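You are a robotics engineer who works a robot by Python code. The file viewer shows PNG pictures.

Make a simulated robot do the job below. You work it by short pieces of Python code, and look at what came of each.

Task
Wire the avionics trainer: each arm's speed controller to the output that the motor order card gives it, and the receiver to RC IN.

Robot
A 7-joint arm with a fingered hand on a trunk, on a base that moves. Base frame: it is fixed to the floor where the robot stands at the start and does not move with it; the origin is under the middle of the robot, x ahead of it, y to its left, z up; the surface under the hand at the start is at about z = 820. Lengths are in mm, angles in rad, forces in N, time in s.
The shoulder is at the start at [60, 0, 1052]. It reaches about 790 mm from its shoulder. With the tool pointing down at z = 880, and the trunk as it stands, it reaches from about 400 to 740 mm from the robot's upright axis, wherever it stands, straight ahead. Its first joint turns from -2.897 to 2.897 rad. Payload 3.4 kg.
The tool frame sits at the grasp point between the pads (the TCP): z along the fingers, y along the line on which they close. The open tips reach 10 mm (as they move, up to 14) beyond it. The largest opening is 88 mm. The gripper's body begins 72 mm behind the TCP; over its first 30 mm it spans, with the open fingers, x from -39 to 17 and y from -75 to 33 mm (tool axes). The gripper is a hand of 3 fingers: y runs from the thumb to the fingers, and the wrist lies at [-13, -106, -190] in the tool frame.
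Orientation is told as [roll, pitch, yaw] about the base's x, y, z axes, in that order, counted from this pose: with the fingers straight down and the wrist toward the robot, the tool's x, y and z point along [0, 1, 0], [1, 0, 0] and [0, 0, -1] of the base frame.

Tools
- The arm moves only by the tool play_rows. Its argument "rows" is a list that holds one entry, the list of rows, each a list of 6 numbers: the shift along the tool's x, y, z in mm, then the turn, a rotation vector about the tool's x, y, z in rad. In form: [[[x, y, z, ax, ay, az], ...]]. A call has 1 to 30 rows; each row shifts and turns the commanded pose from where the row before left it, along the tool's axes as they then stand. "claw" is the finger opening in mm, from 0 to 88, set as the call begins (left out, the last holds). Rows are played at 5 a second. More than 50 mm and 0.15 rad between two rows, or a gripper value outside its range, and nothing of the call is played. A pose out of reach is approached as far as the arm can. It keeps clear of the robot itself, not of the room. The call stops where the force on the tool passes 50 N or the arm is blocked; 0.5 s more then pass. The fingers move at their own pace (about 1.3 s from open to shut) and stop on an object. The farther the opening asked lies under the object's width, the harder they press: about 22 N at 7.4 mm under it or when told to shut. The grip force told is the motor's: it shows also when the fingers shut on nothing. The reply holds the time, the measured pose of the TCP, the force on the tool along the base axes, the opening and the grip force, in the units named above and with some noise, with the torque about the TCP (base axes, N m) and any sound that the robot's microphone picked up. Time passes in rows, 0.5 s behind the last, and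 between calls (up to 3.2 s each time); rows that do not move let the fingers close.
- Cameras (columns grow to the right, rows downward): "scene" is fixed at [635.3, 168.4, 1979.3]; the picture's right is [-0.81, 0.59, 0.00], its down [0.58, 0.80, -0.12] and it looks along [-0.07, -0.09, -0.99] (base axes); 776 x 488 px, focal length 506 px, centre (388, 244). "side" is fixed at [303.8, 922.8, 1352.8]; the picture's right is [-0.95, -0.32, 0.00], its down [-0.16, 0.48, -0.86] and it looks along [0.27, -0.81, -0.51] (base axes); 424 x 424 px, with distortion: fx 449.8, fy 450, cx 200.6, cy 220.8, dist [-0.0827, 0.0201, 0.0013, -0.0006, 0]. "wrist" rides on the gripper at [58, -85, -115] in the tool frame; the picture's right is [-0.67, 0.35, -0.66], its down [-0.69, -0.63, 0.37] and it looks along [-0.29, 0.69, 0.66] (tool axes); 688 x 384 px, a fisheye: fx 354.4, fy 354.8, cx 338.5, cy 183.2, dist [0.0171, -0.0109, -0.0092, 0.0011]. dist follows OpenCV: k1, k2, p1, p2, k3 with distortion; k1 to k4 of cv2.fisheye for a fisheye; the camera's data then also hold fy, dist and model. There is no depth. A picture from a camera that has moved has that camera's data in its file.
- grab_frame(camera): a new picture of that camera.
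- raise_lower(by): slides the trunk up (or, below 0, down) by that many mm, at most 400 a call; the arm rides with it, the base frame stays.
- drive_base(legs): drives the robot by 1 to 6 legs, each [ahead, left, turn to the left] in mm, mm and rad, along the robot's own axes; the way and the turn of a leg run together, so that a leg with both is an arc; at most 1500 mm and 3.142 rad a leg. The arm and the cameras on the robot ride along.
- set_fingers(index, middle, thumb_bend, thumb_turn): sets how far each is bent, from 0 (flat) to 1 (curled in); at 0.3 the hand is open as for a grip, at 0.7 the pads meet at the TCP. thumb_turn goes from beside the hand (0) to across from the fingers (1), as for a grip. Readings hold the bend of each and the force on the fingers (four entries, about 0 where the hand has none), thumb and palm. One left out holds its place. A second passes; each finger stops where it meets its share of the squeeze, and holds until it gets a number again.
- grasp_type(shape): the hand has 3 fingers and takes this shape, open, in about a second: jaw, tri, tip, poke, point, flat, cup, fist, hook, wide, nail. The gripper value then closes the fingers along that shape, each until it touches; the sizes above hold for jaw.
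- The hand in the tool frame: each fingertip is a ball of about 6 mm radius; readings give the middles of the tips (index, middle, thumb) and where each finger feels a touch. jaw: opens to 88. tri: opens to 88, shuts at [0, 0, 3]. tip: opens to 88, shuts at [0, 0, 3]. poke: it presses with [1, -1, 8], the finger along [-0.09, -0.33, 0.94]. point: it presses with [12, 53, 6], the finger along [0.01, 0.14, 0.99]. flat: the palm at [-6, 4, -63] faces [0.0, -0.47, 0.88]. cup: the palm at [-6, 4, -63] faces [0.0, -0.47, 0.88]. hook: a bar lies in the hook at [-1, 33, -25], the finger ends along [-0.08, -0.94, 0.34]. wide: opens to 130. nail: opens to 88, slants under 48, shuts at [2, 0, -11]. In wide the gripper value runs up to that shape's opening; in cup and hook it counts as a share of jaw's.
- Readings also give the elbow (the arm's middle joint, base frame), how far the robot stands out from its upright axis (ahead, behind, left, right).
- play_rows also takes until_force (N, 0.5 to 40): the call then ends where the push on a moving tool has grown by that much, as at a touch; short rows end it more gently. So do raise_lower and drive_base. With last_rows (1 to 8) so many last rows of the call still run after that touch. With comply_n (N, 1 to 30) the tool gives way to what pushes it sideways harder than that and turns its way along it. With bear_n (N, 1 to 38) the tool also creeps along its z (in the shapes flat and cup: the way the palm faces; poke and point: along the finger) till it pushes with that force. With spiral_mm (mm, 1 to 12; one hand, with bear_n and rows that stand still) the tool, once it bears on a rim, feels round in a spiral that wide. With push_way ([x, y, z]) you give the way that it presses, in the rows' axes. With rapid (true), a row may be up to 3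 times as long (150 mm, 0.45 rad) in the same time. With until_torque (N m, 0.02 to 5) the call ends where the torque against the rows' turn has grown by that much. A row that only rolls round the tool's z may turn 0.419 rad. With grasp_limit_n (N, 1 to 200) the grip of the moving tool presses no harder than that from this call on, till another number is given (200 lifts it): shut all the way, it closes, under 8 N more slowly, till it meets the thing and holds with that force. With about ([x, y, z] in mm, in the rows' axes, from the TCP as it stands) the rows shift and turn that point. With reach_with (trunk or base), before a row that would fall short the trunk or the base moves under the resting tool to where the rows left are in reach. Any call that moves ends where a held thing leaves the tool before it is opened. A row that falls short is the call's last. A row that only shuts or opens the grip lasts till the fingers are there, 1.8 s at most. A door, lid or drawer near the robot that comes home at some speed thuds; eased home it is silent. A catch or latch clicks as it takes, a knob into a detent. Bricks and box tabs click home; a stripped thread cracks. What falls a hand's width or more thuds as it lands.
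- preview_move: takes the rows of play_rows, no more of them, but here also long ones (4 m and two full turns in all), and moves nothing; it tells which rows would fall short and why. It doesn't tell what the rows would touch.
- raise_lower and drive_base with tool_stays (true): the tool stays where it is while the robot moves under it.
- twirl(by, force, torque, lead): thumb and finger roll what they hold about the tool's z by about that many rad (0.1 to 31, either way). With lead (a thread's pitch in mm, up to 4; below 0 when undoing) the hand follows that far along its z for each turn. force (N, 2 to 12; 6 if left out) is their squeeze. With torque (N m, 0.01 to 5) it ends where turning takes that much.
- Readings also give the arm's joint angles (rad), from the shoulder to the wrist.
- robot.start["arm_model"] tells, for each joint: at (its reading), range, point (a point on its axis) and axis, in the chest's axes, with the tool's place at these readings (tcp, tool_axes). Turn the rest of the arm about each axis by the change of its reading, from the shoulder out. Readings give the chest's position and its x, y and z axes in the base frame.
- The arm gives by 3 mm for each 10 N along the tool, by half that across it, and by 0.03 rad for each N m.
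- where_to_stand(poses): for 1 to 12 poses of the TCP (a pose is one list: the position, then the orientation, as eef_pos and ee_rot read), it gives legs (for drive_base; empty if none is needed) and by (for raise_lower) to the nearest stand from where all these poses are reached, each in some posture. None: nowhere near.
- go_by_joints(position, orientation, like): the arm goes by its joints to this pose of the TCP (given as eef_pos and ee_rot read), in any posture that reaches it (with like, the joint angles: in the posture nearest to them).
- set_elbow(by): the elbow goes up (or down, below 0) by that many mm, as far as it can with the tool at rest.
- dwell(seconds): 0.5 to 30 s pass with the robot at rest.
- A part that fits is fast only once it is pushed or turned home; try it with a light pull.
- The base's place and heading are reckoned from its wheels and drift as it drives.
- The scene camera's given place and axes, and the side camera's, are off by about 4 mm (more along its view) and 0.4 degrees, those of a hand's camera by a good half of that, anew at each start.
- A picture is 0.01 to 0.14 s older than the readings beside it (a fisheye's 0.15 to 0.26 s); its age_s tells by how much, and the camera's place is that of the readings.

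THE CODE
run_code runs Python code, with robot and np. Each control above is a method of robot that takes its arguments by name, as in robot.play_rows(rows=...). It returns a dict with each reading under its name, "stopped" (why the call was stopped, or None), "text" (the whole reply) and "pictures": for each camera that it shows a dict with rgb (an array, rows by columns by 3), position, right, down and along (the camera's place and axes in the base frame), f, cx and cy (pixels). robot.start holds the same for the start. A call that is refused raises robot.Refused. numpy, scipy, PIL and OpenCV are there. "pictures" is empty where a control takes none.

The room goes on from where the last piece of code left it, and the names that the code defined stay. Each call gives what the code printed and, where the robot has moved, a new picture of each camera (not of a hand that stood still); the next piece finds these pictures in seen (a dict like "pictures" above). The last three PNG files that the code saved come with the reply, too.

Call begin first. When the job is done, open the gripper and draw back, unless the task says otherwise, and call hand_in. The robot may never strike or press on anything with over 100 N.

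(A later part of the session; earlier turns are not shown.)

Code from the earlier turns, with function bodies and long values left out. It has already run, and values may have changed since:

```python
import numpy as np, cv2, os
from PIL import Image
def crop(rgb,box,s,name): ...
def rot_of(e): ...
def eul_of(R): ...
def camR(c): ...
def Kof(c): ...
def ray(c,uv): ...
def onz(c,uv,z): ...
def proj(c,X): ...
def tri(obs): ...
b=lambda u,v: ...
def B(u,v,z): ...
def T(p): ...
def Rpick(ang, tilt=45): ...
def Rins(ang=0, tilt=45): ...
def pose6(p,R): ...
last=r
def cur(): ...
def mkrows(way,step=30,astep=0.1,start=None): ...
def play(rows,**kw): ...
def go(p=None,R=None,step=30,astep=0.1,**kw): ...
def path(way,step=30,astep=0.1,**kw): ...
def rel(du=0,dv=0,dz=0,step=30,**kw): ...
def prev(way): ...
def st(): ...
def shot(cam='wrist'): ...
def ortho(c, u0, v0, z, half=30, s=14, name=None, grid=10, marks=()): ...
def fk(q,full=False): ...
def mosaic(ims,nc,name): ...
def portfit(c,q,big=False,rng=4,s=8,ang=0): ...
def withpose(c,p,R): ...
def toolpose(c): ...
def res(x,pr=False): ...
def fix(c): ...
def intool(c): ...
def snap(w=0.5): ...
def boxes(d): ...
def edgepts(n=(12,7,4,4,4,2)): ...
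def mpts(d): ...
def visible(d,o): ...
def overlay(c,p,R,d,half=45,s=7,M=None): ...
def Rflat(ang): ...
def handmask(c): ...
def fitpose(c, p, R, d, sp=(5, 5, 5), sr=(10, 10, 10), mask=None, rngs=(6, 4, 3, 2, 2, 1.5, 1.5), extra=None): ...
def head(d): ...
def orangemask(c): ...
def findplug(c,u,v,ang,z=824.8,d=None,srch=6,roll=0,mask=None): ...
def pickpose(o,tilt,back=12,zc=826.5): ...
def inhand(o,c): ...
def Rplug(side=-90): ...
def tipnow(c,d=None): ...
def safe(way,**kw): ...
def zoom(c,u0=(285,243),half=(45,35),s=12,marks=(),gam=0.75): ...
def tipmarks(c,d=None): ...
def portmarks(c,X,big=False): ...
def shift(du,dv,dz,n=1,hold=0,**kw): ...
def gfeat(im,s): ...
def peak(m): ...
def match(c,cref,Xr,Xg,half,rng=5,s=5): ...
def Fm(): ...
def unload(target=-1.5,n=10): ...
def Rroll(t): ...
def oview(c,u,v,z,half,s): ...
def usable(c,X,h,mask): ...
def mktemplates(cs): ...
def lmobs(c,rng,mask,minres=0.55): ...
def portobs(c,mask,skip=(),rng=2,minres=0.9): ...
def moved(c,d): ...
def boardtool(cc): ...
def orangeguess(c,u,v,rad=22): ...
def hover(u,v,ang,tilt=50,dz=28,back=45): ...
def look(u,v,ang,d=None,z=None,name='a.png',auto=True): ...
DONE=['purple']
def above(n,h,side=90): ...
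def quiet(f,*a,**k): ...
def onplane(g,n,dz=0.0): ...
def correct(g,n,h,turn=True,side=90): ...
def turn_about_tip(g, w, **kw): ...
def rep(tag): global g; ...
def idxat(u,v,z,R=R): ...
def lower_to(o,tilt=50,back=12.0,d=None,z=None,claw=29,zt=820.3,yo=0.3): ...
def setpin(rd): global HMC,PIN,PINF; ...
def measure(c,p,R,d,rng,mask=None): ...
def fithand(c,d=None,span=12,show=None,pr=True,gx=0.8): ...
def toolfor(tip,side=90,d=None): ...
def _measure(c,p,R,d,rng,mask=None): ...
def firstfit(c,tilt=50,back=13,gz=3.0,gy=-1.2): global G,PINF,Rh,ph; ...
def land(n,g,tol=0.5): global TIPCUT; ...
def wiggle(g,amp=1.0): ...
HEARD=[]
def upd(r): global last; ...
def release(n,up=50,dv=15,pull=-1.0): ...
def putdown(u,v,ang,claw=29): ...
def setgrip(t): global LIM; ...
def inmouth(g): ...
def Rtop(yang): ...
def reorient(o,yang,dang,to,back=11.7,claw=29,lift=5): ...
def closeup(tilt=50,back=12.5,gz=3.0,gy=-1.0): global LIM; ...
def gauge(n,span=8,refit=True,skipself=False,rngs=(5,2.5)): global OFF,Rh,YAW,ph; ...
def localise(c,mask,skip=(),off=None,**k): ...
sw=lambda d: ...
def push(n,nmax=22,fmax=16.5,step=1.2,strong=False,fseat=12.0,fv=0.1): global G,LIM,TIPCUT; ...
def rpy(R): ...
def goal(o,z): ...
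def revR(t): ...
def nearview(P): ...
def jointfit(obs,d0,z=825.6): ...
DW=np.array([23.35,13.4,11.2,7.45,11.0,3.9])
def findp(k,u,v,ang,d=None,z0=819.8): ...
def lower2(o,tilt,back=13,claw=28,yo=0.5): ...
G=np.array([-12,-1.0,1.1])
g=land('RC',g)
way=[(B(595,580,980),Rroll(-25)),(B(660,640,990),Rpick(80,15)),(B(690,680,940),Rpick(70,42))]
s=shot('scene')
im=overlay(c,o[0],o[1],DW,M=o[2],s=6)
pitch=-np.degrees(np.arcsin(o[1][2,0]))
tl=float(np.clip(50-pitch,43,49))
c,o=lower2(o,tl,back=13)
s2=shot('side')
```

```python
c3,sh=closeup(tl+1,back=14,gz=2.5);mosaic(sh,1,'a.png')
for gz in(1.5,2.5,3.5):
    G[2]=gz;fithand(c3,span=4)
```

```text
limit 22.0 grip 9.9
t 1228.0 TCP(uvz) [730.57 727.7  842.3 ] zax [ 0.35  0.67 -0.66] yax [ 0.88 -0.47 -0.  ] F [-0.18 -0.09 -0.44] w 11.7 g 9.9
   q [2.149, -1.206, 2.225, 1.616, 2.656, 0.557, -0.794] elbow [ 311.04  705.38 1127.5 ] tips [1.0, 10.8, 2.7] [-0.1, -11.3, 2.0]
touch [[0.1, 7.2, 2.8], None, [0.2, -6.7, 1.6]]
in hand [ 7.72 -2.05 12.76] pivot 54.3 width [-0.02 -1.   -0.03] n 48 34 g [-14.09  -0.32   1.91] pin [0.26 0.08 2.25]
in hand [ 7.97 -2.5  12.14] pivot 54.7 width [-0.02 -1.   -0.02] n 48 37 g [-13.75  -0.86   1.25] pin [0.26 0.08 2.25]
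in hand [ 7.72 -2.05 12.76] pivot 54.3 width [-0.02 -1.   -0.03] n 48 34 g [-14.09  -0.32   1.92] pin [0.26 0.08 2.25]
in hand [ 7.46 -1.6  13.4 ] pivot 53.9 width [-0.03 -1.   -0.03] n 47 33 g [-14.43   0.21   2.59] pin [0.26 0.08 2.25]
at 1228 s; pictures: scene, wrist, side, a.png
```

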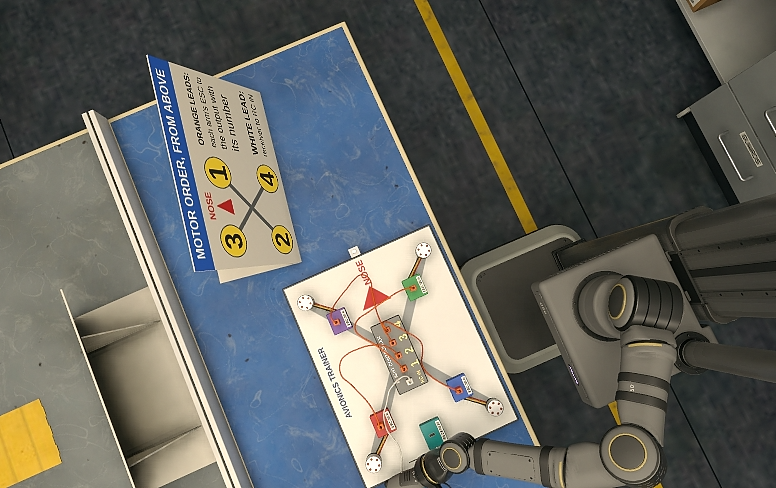

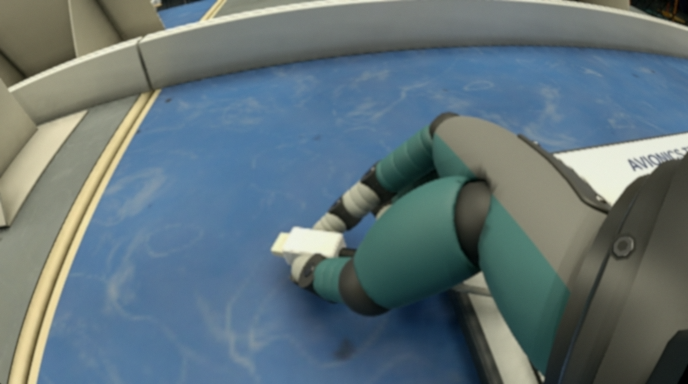

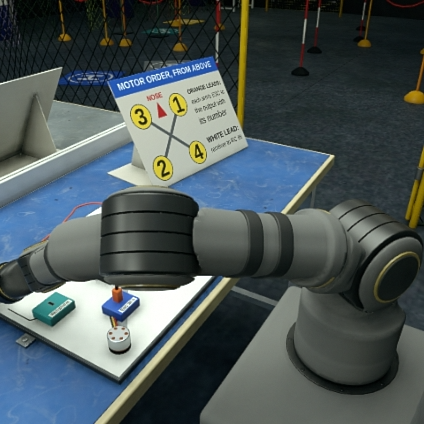

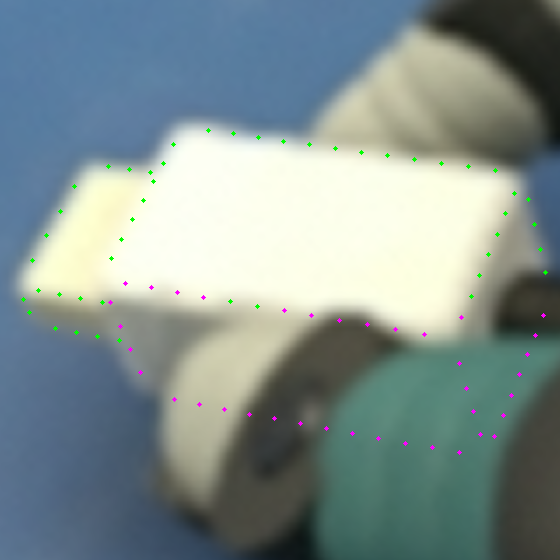

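```python
G=np.array([-13.8,-0.9,1.4]);ph,Rh=fithand(c3,span=4)
p,R=above('rx',50)
way=[(B(718,705,885),Rpick(64,45)),(B(690,680,960),Rpick(75,25)),(B(640,655,980),Rroll(-5)),(p+B(5,10,20),Rroll(-28)),(p,R)]
print(prev(way+[above('rx',-8)]))
r=safe(way,step=10,astep=0.08,until_force=4);print(r['stopped']);st()
g=gauge('rx',rngs=(10,5,2.5));mosaic([g['im']],1,'a.png')
s=shot('scene');crop(s['rgb'],(270,260,550,488),4,'b.png')
```

```text
in hand [ 7.99 -2.54 12.09] pivot 54.7 width [-0.02 -1.   -0.02] n 48 37 g [-13.72  -0.9    1.2 ] pin [0.26 0.08 2.25]
every row is in reach
fingertips at the last pose, as now bent (base frame): [[731.0, 476.0, 861.0], [723.0, 502.0, 908.0], [710.0, 480.0, 862.0]]
None
t 1239.9 TCP(uvz) [606.58 618.43 923.1 ] zax [ 0.01 -0.58 -0.82] yax [1.   0.   0.01] F [-0.38  0.33 -0.6 ] w 12.3 g 9.1
   q [1.593, -1.236, 1.695, 1.838, 0.73, 0.613, -0.126] elbow [ 190.8   756.91 1136.7 ] tips [1.0, 10.8, 2.7] [1.3, -10.0, 1.2]
loc n 4 med px 0.10 max 0.3 d [  7.44 -11.66   0.06  -0.12   0.38 -20.09] sd [0.27 0.37 0.43 1.59]
in hand [ 8.83 -1.39 12.7 ] pivot 54.9 width [ 0.01 -1.   -0.01] n 47 33 g [-14.58  -0.24   1.05] pin [0.5  0.22 2.2 ]
tip-port [ 2.09 -1.06 50.43] axis [ 0.01 -0.   -1.  ] width [-1.    0.03 -0.01] F [-0.41  0.2  -0.2 ]
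at 1240 s; pictures: scene, wrist, side, a.png, b.png
```

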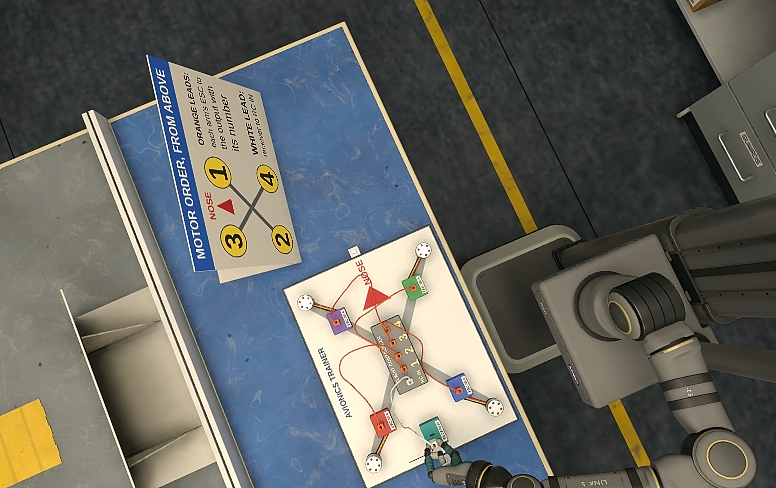

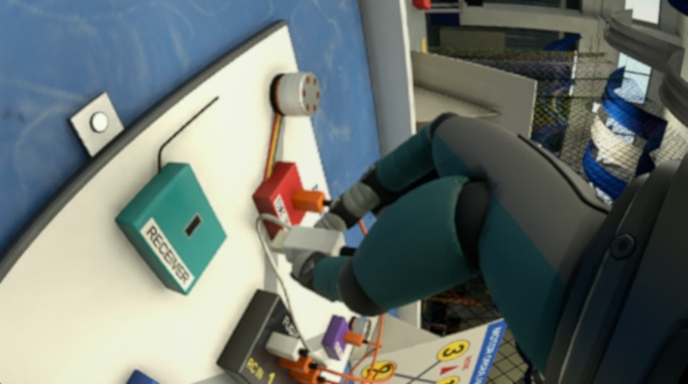

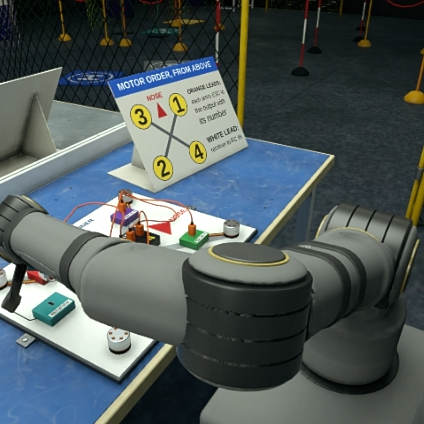

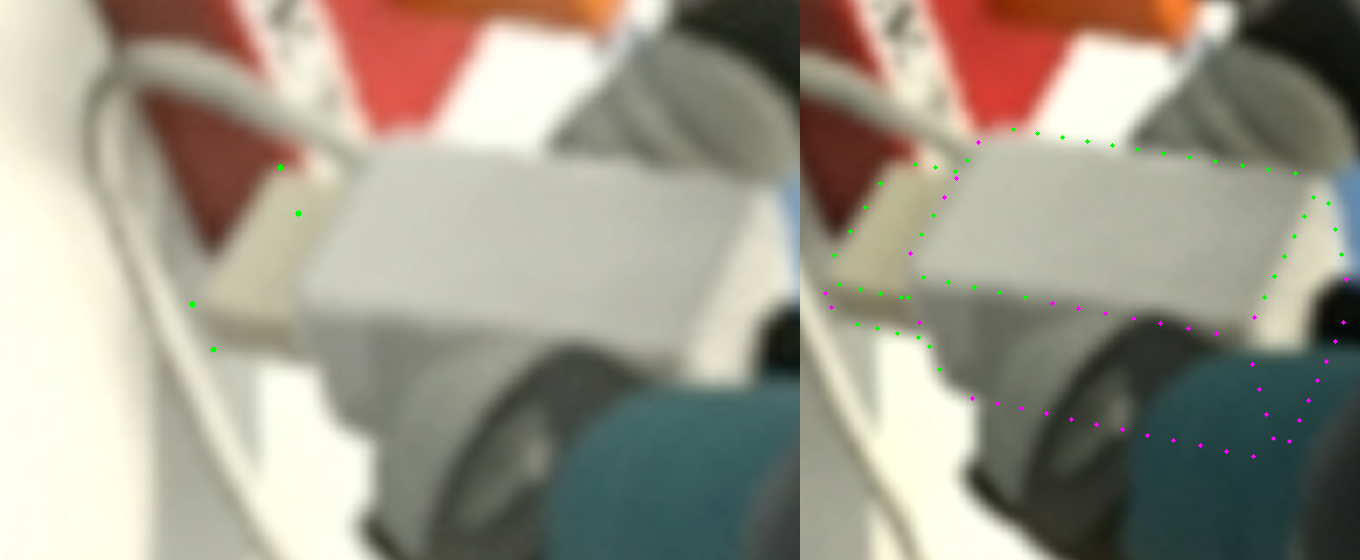

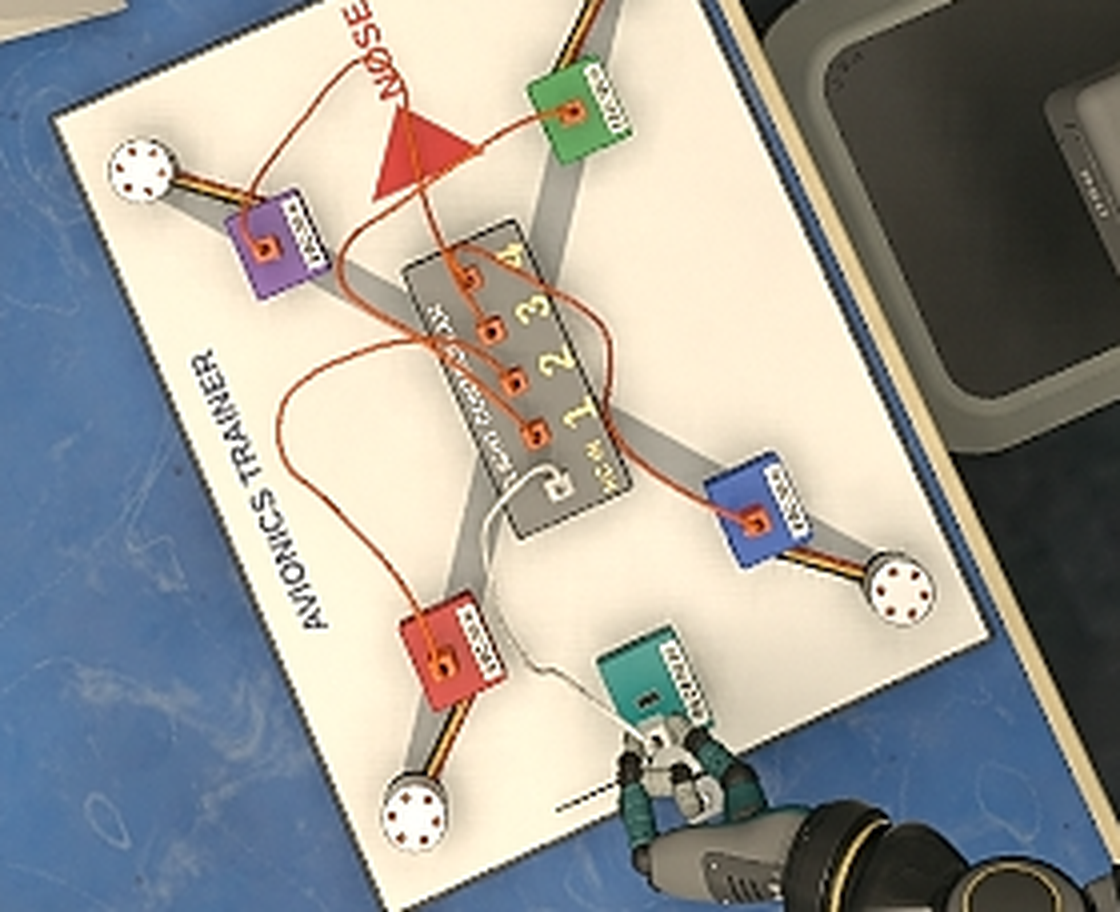

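```python
quiet(lambda:upd(robot.set_elbow(by=100)));st();g=gauge('rx',rngs=(8,5,2.5))
correct(g,'rx',14);g=gauge('rx');im=g['im'];correct(g,'rx',4);g=gauge('rx',4);st();mosaic([im,g['im']],1,'a.png')
```

```text
t 1242.0 TCP(uvz) [605.46 618.4  922.1 ] zax [ 0.01 -0.58 -0.82] yax [1.   0.01 0.01] F [ 0.44 -0.62  0.  ] w 12.3 g 9.8
   q [1.81, -0.737, 2.155, 1.838, -0.426, 0.539, 0.719] elbow [ 223.78  685.92 1237.2 ] tips [1.0, 10.8, 2.7] [1.3, -10.0, 1.2]
loc n 4 med px 0.14 max 0.2 d [  7.56 -11.61   0.13  -0.02   0.46 -16.35] sd [0.28 0.38 0.43 1.61]
in hand [ 8.89 -1.51 12.76] pivot 54.8 width [ 0.01 -1.   -0.01] n 49 34 g [-14.49  -0.59   1.24] pin [0.74 0.44 2.25]
tip-port [ 1.71 -0.67 49.73] axis [ 0.01 -0.   -1.  ] width [-1.    0.02 -0.01] F [ 0.39  0.08 -0.05]
loc n 3 med px 0.13 max 0.2 d [  7.6  -11.12  -0.14   0.02   0.25 -16.13] sd [0.33 0.39 0.38 1.74]
in hand [ 8.65 -1.49 12.87] pivot 55.7 width [ 0.02 -1.   -0.02] n 52 40 g [-14.39  -0.68   1.3 ] pin [0.78 0.63 2.31]
tip-port [-0.65 -1.96 13.94] axis [ 0.   -0.01 -1.  ] width [-1.    0.02 -0.  ] F [ 0.3  -0.2   0.09]
loc n 2 med px 0.18 max 0.2 d [  7.67 -11.32   0.78  -0.7   -0.27 -16.33] sd [0.35 0.45 0.4  1.8 ]
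in hand [ 8.69 -1.53 12.98] pivot 55.4 width [ 0.02 -1.   -0.03] n 47 38 g [-14.44  -0.65   1.46] pin [0.86 0.61 2.33]
tip-port [0.46 0.43 4.14] axis [-0.01  0.   -1.  ] width [-1.    0.02  0.01] F [ 0.09  0.02 -0.31]
t 1246.8 TCP(uvz) [603.96 619.2  876.7 ] zax [ 0.02 -0.57 -0.82] yax [1.   0.03 0.  ] F [ 0.09  0.02 -0.31] w 12.3 g 9.6
   q [1.845, -0.843, 2.203, 1.854, -0.386, 0.429, 0.754] elbow [ 235.7  704.4 1213.8] tips [1.0, 10.8, 2.7] [1.3, -10.0, 1.2]
at 1247 s; pictures: scene, wrist, side, a.png
```

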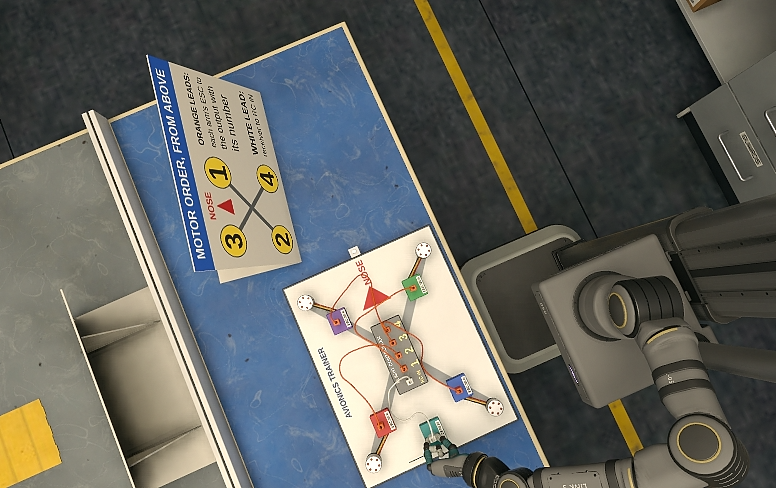

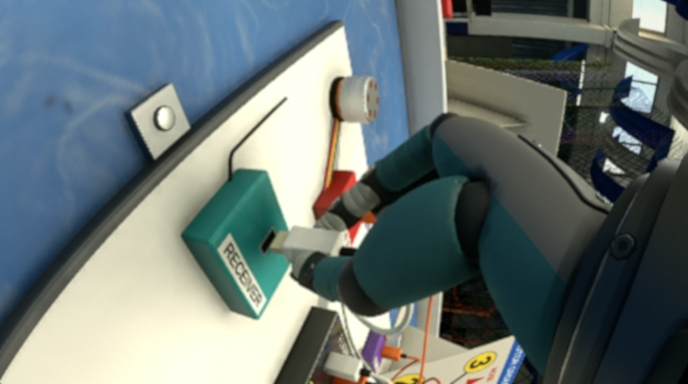

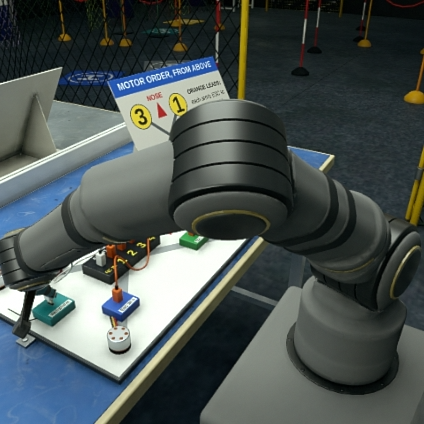

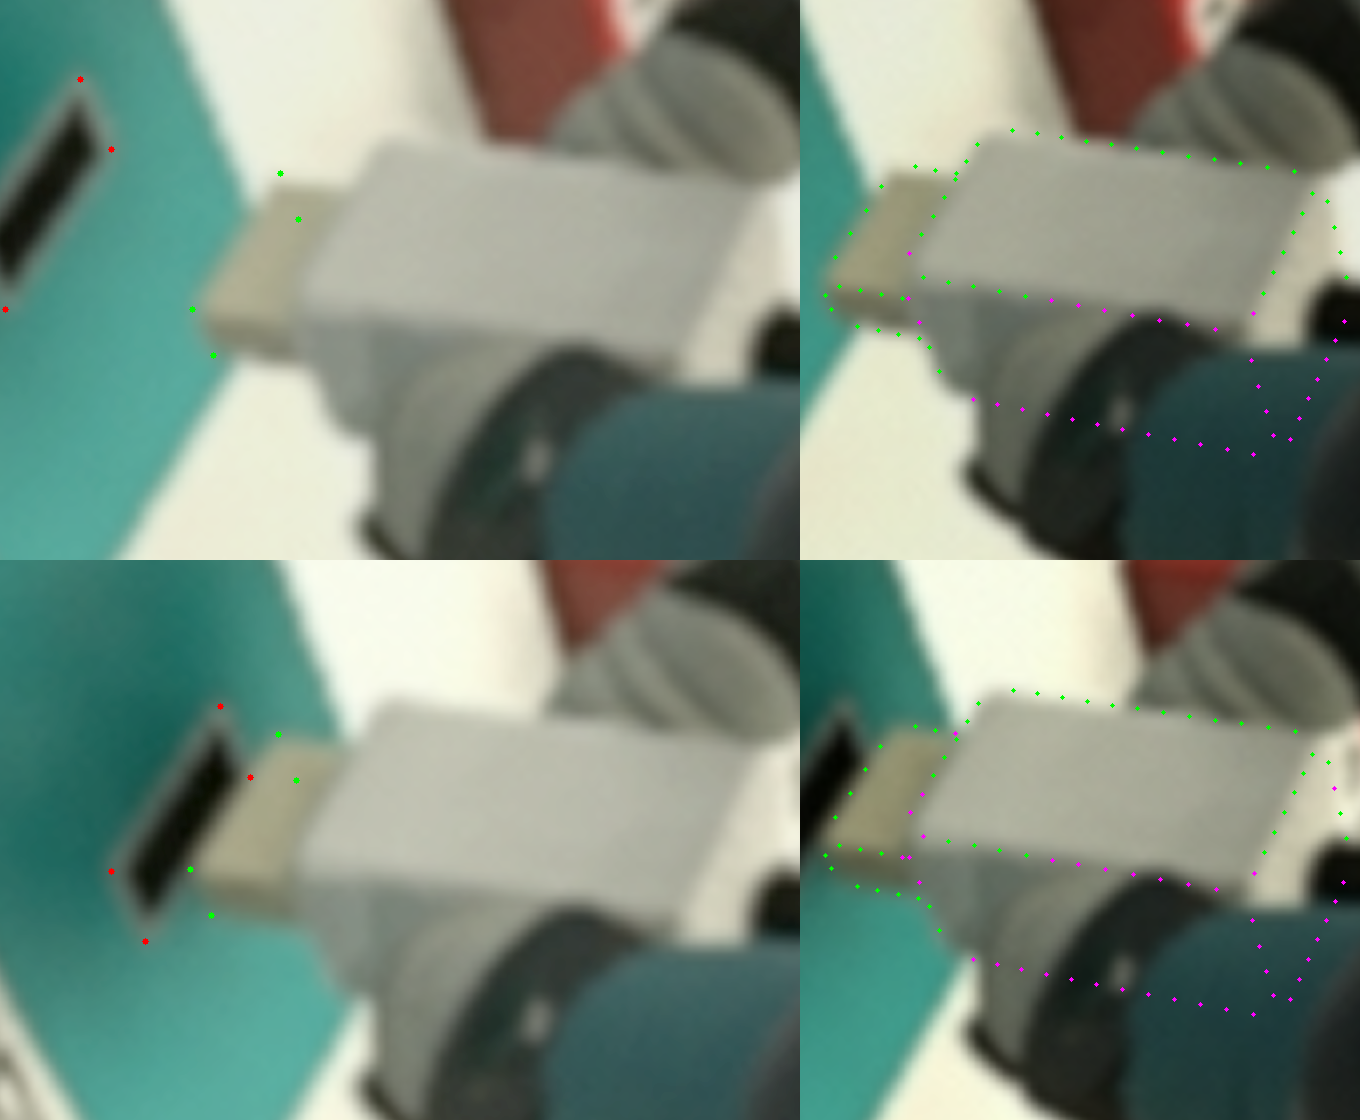

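```python
g=land('rx',g);st()
if np.hypot(*g['e'][:2])<1.6 and g['e'][2]<-0.25: ok=push('rx');print(ok);st()
```

```text
tip [0.51 0.27 1.3 ] axis [-0.   -0.01]
  tip [0.05 0.14 1.11] axis [ 0.   -0.02]
loc n 2 med px 0.09 max 0.1 d [  7.49 -11.3    0.27  -0.38  -0.07 -16.2 ] sd [0.36 0.44 0.39 1.79]
in hand [ 8.03 -1.46 12.82] pivot 57.2 width [ 0.02 -1.    0.02] n 37 28 g [-13.8   -0.8    1.42] pin [0.94 0.36 2.48]
tip-port [-1.02  0.16 -0.24] axis [ 0.02 -0.03 -1.  ] width [-1.   -0.01 -0.02] F [-0.29  0.32  1.7 ]
pinch [-0.75  2.23 21.19]
t 1251.6 TCP(uvz) [602.47 620.42 872.3 ] zax [ 0.02 -0.57 -0.82] yax [1.   0.03 0.  ] F [-0.29  0.32  1.7 ] w 11.7 g 10.3
   q [1.841, -0.859, 2.203, 1.859, -0.38, 0.417, 0.763] elbow [ 234.92  705.66 1209.7 ] tips [-0.7, 10.8, 2.9] [1.9, -10.3, 1.6]
at 1252 s; pictures: scene, wrist, side, a.png
```

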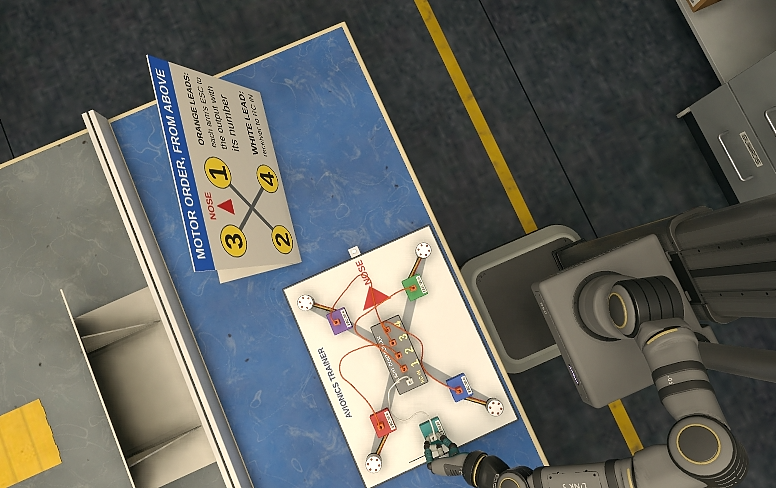

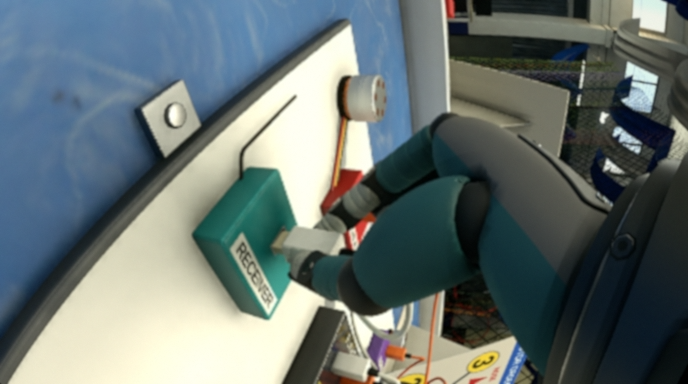

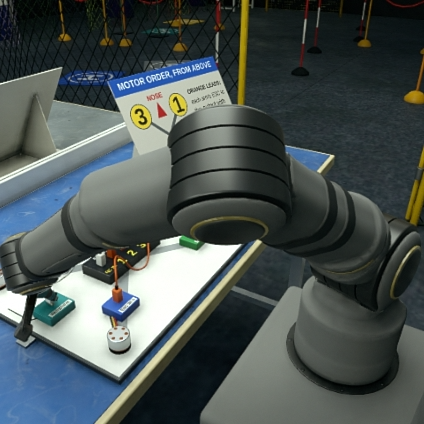

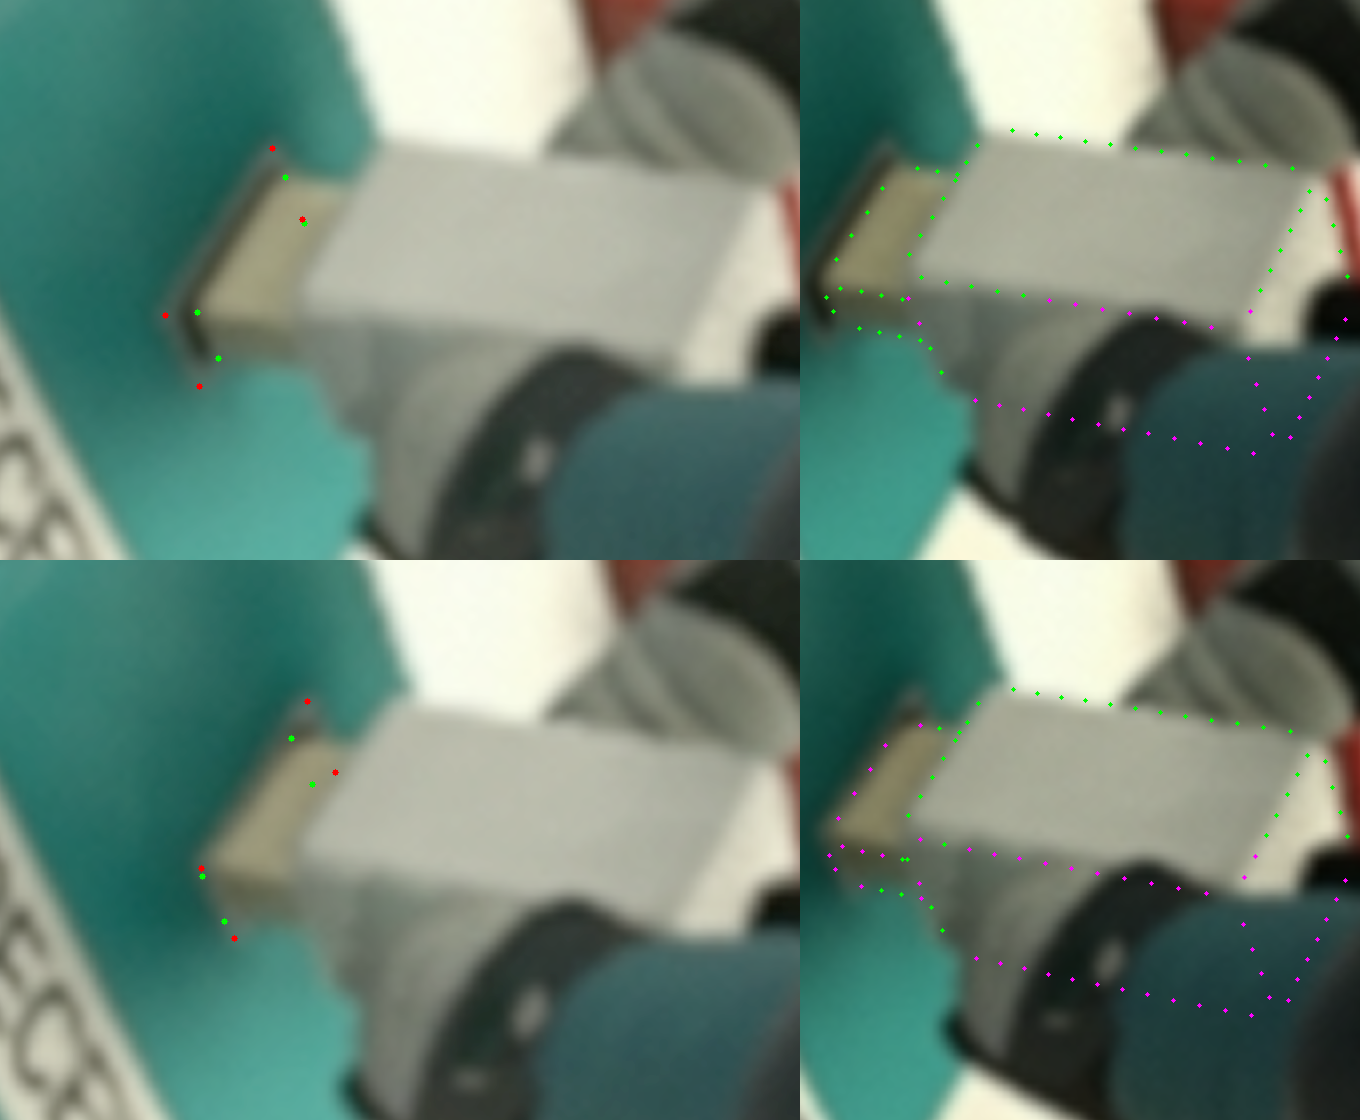

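```python
shift(0,0,0.5);shift(1.0,-0.5,0,n=2);quiet(shift,0,0,-2,n=5,until_force=2);TIPCUT=6;g=gauge('rx',4,skipself=True);TIPCUT=99;mosaic([g['im']],1,'a.png')
if np.hypot(*g['e'][:2])<1.2 and g['e'][2]<-0.25: ok=push('rx');print(ok);st()
```

```text
loc n 2 med px 0.11 max 0.1 d [  7.23 -11.12   0.16  -0.3    0.06 -16.54] sd [0.35 0.44 0.39 1.79]
in hand [ 8.01 -2.27 12.78] pivot 56.0 width [ 0.   -1.    0.01] n 42 30 g [-13.71  -1.24   1.67] pin [0.91 0.14 2.51]
tip-port [ 0.39 -0.18 -0.14] axis [ 0.01 -0.01 -1.  ] width [-1.   -0.01 -0.01] F [-0.4   0.04  0.86]
at 1255 s; pictures: scene, wrist, side, a.png
```

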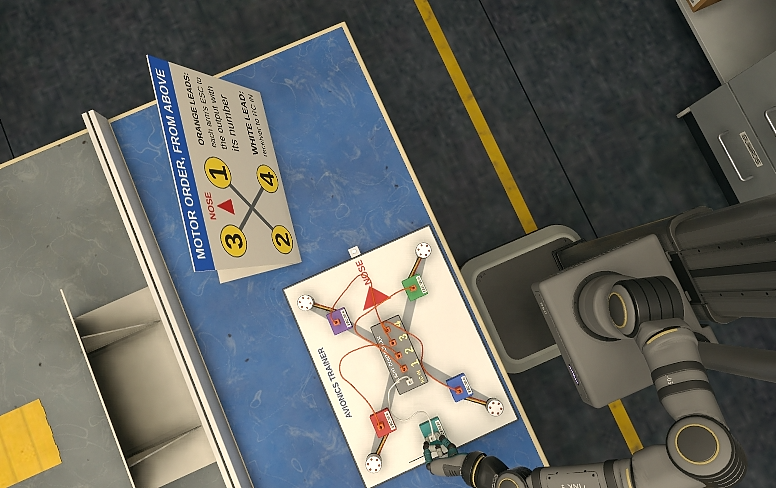

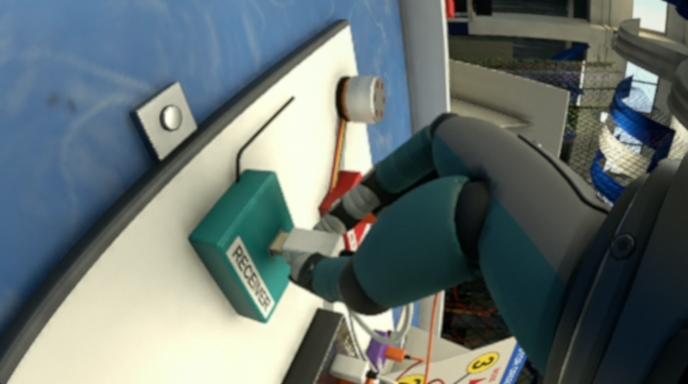

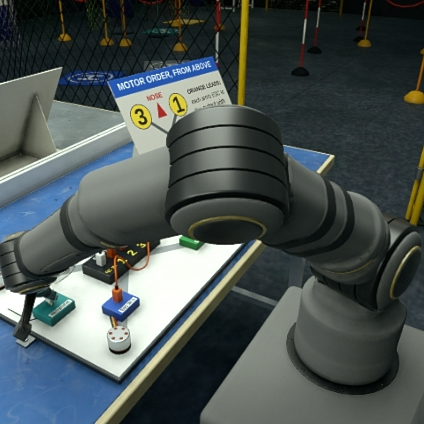

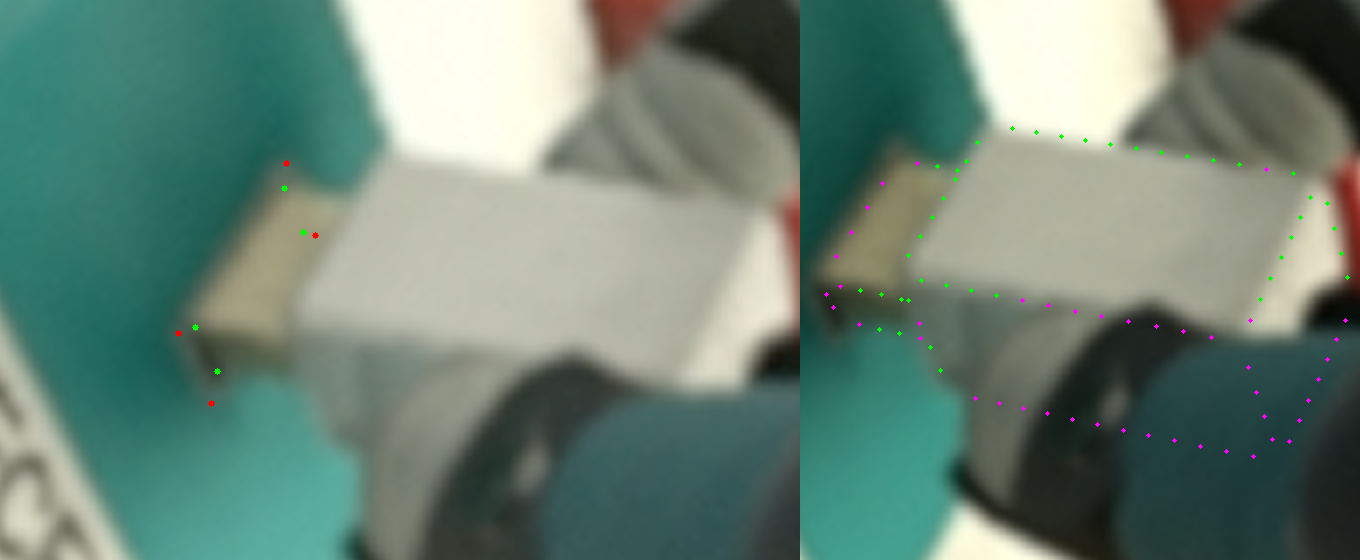

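```python
shift(-0.25,0,0);ok=push('rx');print(ok);st()
```

```text
0 F [0.47 0.2  2.5 ] tip [-0.   -0.27 -0.77] axis [-0.01  0.02] gx -13.4 grip 15.2 
1 F [-0.2  -0.11  3.06] tip [-0.14 -0.12 -0.53] axis [0.   0.03] gx -12.8 grip 11.2 
2 F [0.12 0.13 4.86] tip [ 0.1  -0.38 -0.99] axis [ 0.01 -0.02] gx -12.4 grip 10.4 
  rocked [-0.79 -0.34  3.7 ]
3 F [-0.91  0.01  5.6 ] tip [ 0.56 -0.55 -2.13] axis [-0.01  0.03] gx -12.2 grip 10.6 
4 F [-0.34 -0.36  7.83] tip [ 0.38 -0.62 -2.39] axis [ 0.   -0.02] gx -12.0 grip 18.0 
5 F [ 0.2  -0.19  7.97] tip [-0.06 -0.26 -2.26] axis [-0.    0.01] gx -11.8 grip 18.1 
6 F [-0.25 -0.13  9.42] tip [ 0.36 -0.46 -3.31] axis [-0.    0.01] gx -11.7 grip 17.6 
7 F [0.27 0.63 8.25] tip [ 0.32 -0.   -4.77] axis [0.01 0.03] gx -11.7 grip 18.2 
8 F [-1.01  0.48  9.71] tip [ 0.66 -0.27 -6.72] axis [ 0.02 -0.01] gx -11.6 grip 18.2 [(1275.4, 'snap')]
9 F [-0.1   1.25 10.84] tip [ 0.47 -0.18 -6.78] axis [ 0.02 -0.01] gx -11.5 grip 18.2 [(1275.4, 'snap')]
10 F [ 0.46  1.52 10.67] tip [ 0.6  -0.18 -6.85] axis [ 0.02 -0.01] gx -11.4 grip 17.7 [(1275.4, 'snap')]
11 F [ 0.33  0.99 12.74] tip [ 0.42 -0.08 -6.79] axis [ 0.03 -0.03] gx -11.3 grip 18.3 [(1275.4, 'snap')]
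True
t 1281.1 TCP(uvz) [603.85 620.2  862.5 ] zax [ 0.02 -0.57 -0.82] yax [1.   0.04 0.  ] F [ 0.46  1.22 13.05] w 11.0 g 18.1
   q [1.845, -0.892, 2.204, 1.857, -0.358, 0.391, 0.763] elbow [ 236.15  709.5  1203.2 ] tips [0.4, 10.7, 2.3] [1.8, -10.0, 2.0]
at 1281 s; pictures: scene, wrist, side, c.png
```

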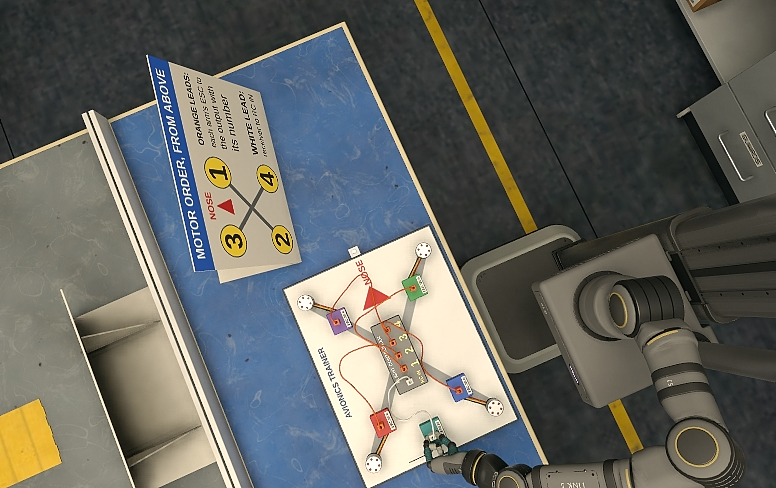

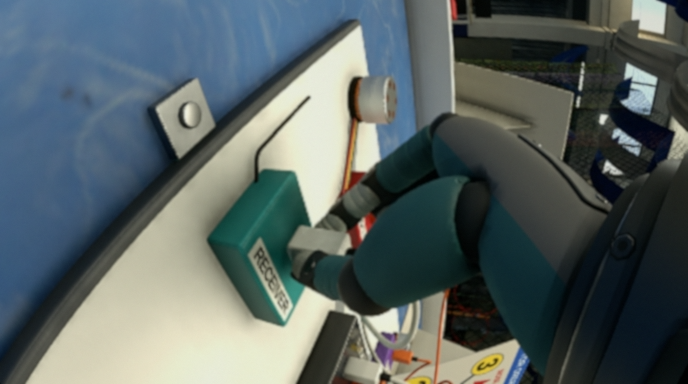

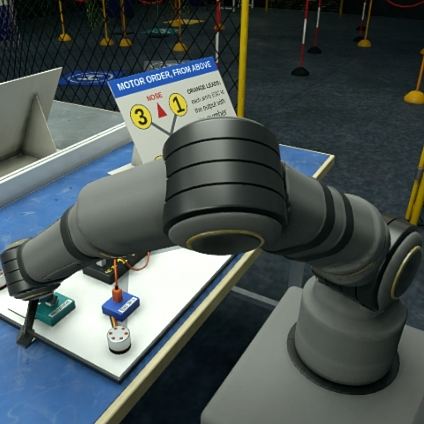

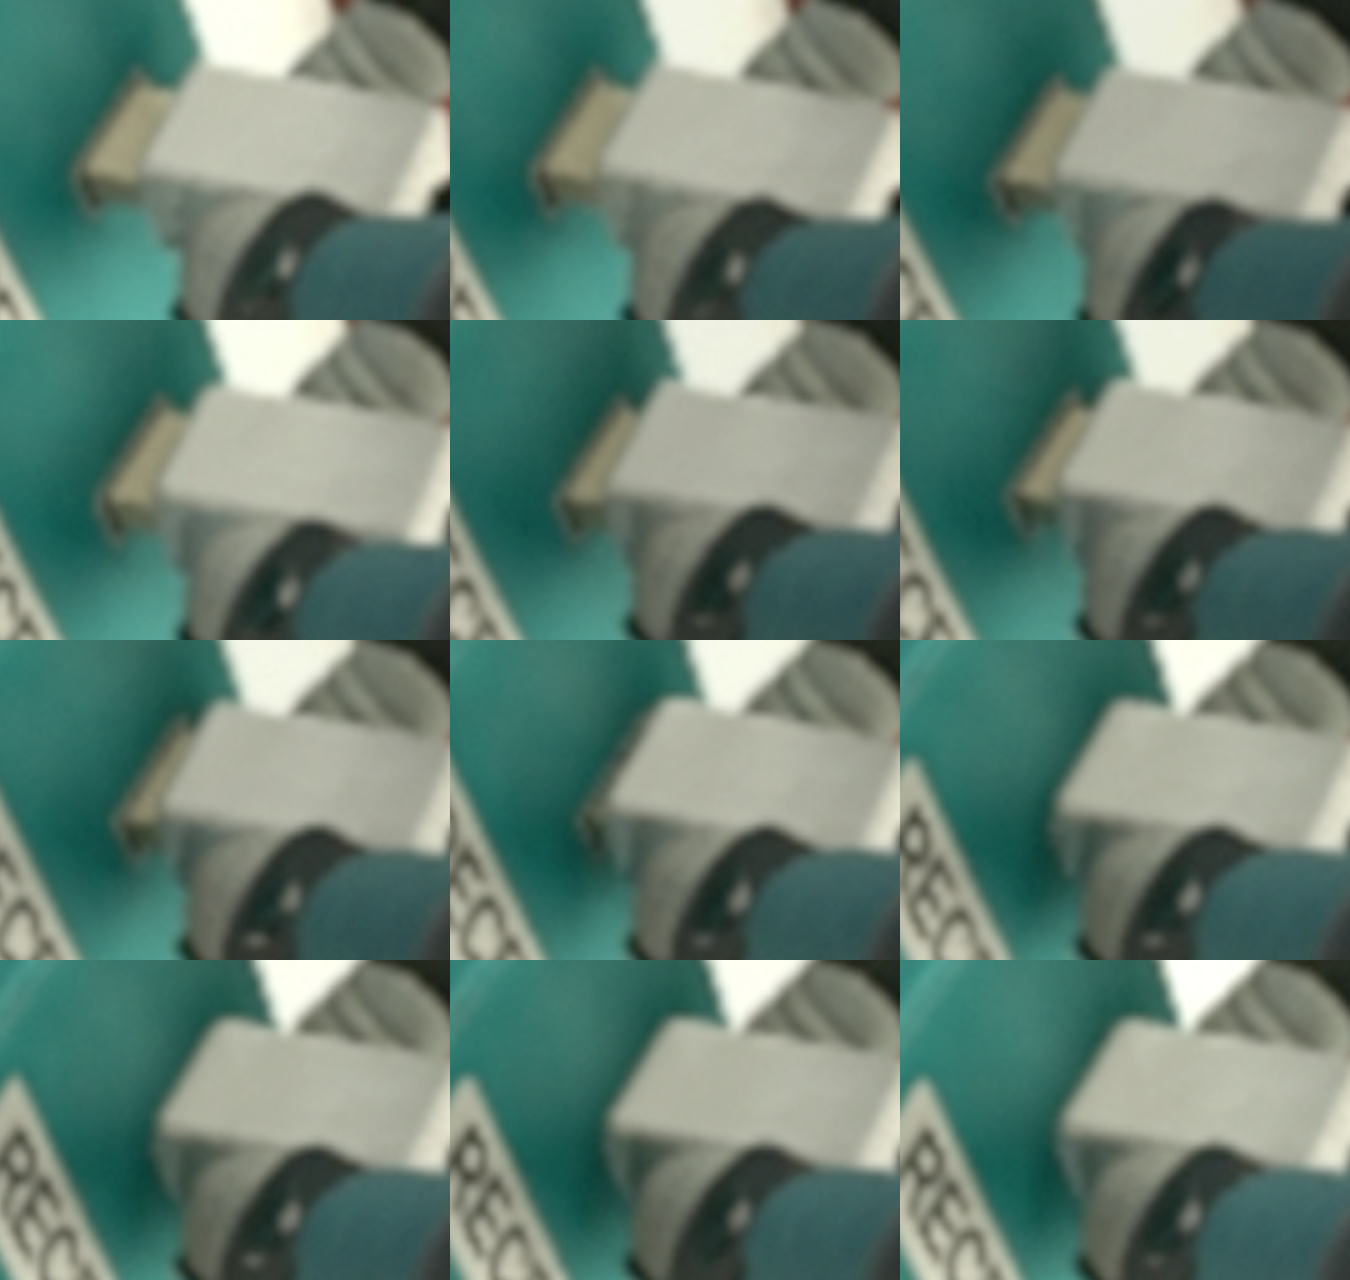

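```python
release('rx',up=50,dv=25);LIM=10;cA=snap()
way=[(B(540,660,1010),Rroll(-35)),(B(460,520,1010),Rroll(-35)),(B(460,420,930),Rroll(-30))]
print(prev(way));r=safe(way,step=15,astep=0.1,until_force=4);cB=snap();st()
Image.fromarray(cB['rgb']).resize((1376,768),Image.BICUBIC).save('a.png');Image.fromarray(cA['rgb']).resize((1376,768),Image.BICUBIC).save('c.png');print(DONE,HEARD)
```

```text
pull [ 1.44  2.56 -0.69]
t 1288.0 TCP(uvz) [602.58 627.6  878.7 ] zax [ 0.02 -0.57 -0.82] yax [ 1.    0.03 -0.  ] F [-0.2   0.04 -0.04] w 26.7 g 0.0
   q [1.829, -0.85, 2.196, 1.843, -0.358, 0.44, 0.735] elbow [ 233.22  704.99 1211.6 ] tips [0.0, 20.1, 3.5] [-0.6, -20.6, 2.4]
would fall short: row 3 (row 3: joint 4 at its end (1 is at the shoulder); short by 80.0 mm and 0.052 rad; the last pose is in reach with the trunk moved by -100.0 mm; with reach_with the robot looks for a place from which the rows are in reach)
fingertips at the last pose, as now bent (base frame): [[557.0, 309.0, 927.0], [537.0, 329.0, 969.0], [518.0, 318.0, 928.0]]
Traceback (most recent call last):
  File "code151", line 3, in <module>
    print(prev(way));r=safe(way,step=15,astep=0.1,until_force=4);cB=snap();st()
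                       ~~~~^^^^^^^^^^^^^^^^^^^^^^^^^^^^^^^^^^^^^
  File "code19", line 5, in safe
    raise RuntimeError(t)
RuntimeError: would fall short: row 3 (row 3: joint 4 at its end (1 is at the shoulder); short by 80.0 mm and 0.052 rad; the last pose is in reach with the trunk moved by -100.0 mm; with reach_with the robot looks for a place from which the rows are in reach)
fingertips at the last pose, as now bent (base frame): [[557.0, 309.0, 927.0], [537.0, 329.0, 969.0], [518.0, 318.0, 928.0]]
at 1291 s; pictures: scene, wrist, side, b.png
```

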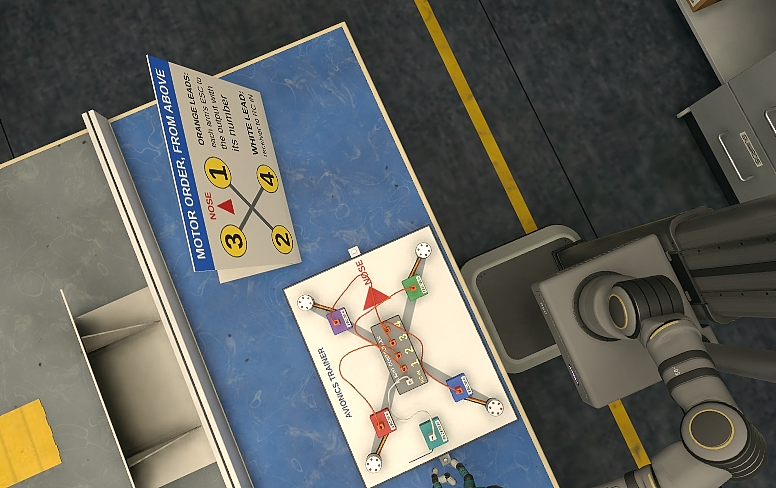

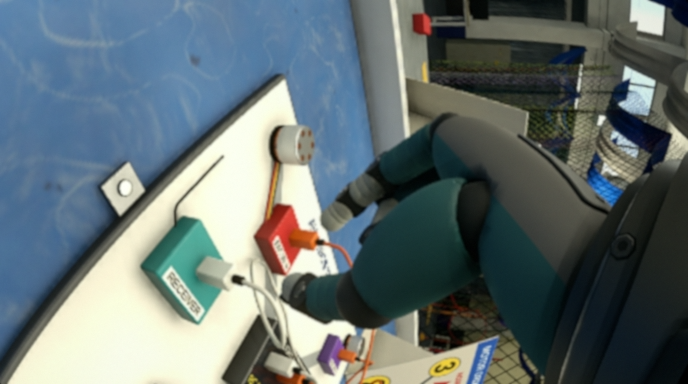

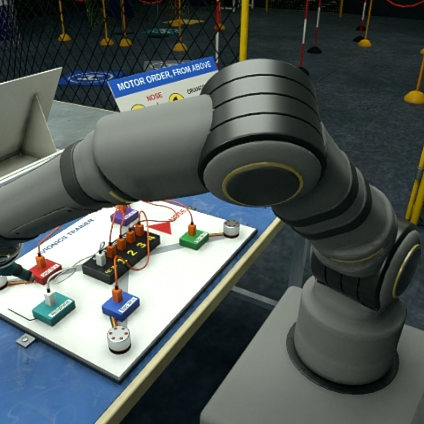

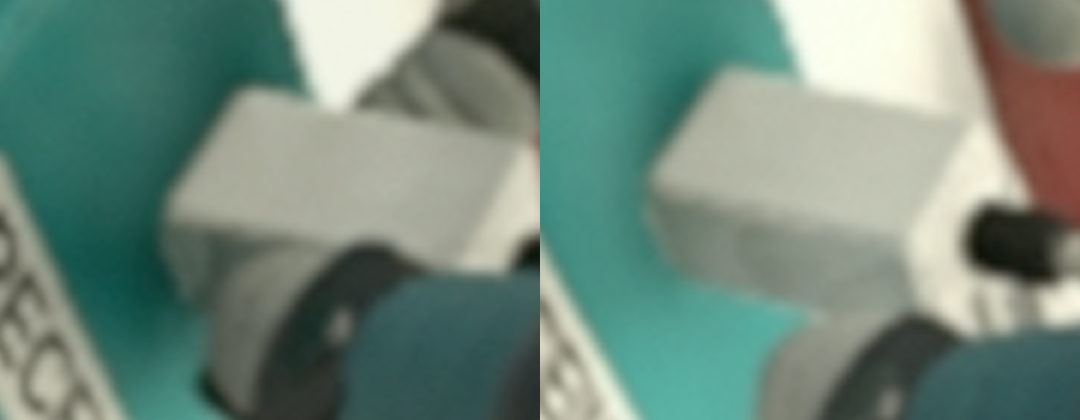

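```python
safe([(B(570,680,1030),Rroll(-30))],step=20)
r=upd(robot.drive_base(legs=[[-70,-220,0]],until_force=8));print(r['stopped'],T(last['chest position']))
way=[(B(470,430,1000),Rroll(-25)),(B(470,420,925),Rroll(-25))]
print(prev(way));r=safe(way,step=15,astep=0.1,until_force=4);cB=snap();st()
Image.fromarray(np.rot90(cB['rgb'][:,:420]).copy()).resize((1152,1260),Image.BICUBIC).save('a.png');print(DONE,HEARD)
```

```text
None [  19.04  285.09 1054.4 ]
every row is in reach
fingertips at the last pose, as now bent (base frame): [[566.0, 305.0, 922.0], [546.0, 322.0, 965.0], [527.0, 314.0, 923.0]]
t 1303.3 TCP(uvz) [471.24 415.35 926.8 ] zax [ 0.   -0.42 -0.91] yax [ 1.  0. -0.] F [0.21 0.15 0.16] w 26.7 g 0.0
   q [1.555, -0.524, 2.032, 2.079, -0.456, 0.492, 0.846] elbow [ 109.25  427.76 1274.5 ] tips [0.0, 20.1, 3.5] [-0.6, -20.6, 2.4]
['purple', '4', '3', '2', 'red', 'blue', 'green', '1', 'RC', 'rx'] [(510.7, 'snap'), (645.9, 'snap'), (775.1, 'snap'), (866.7, 'snap'), (984.9, 'snap'), (1185.7, 'snap'), (1275.4, 'snap')]
at 1303 s; pictures: scene, wrist, side, a.png
```

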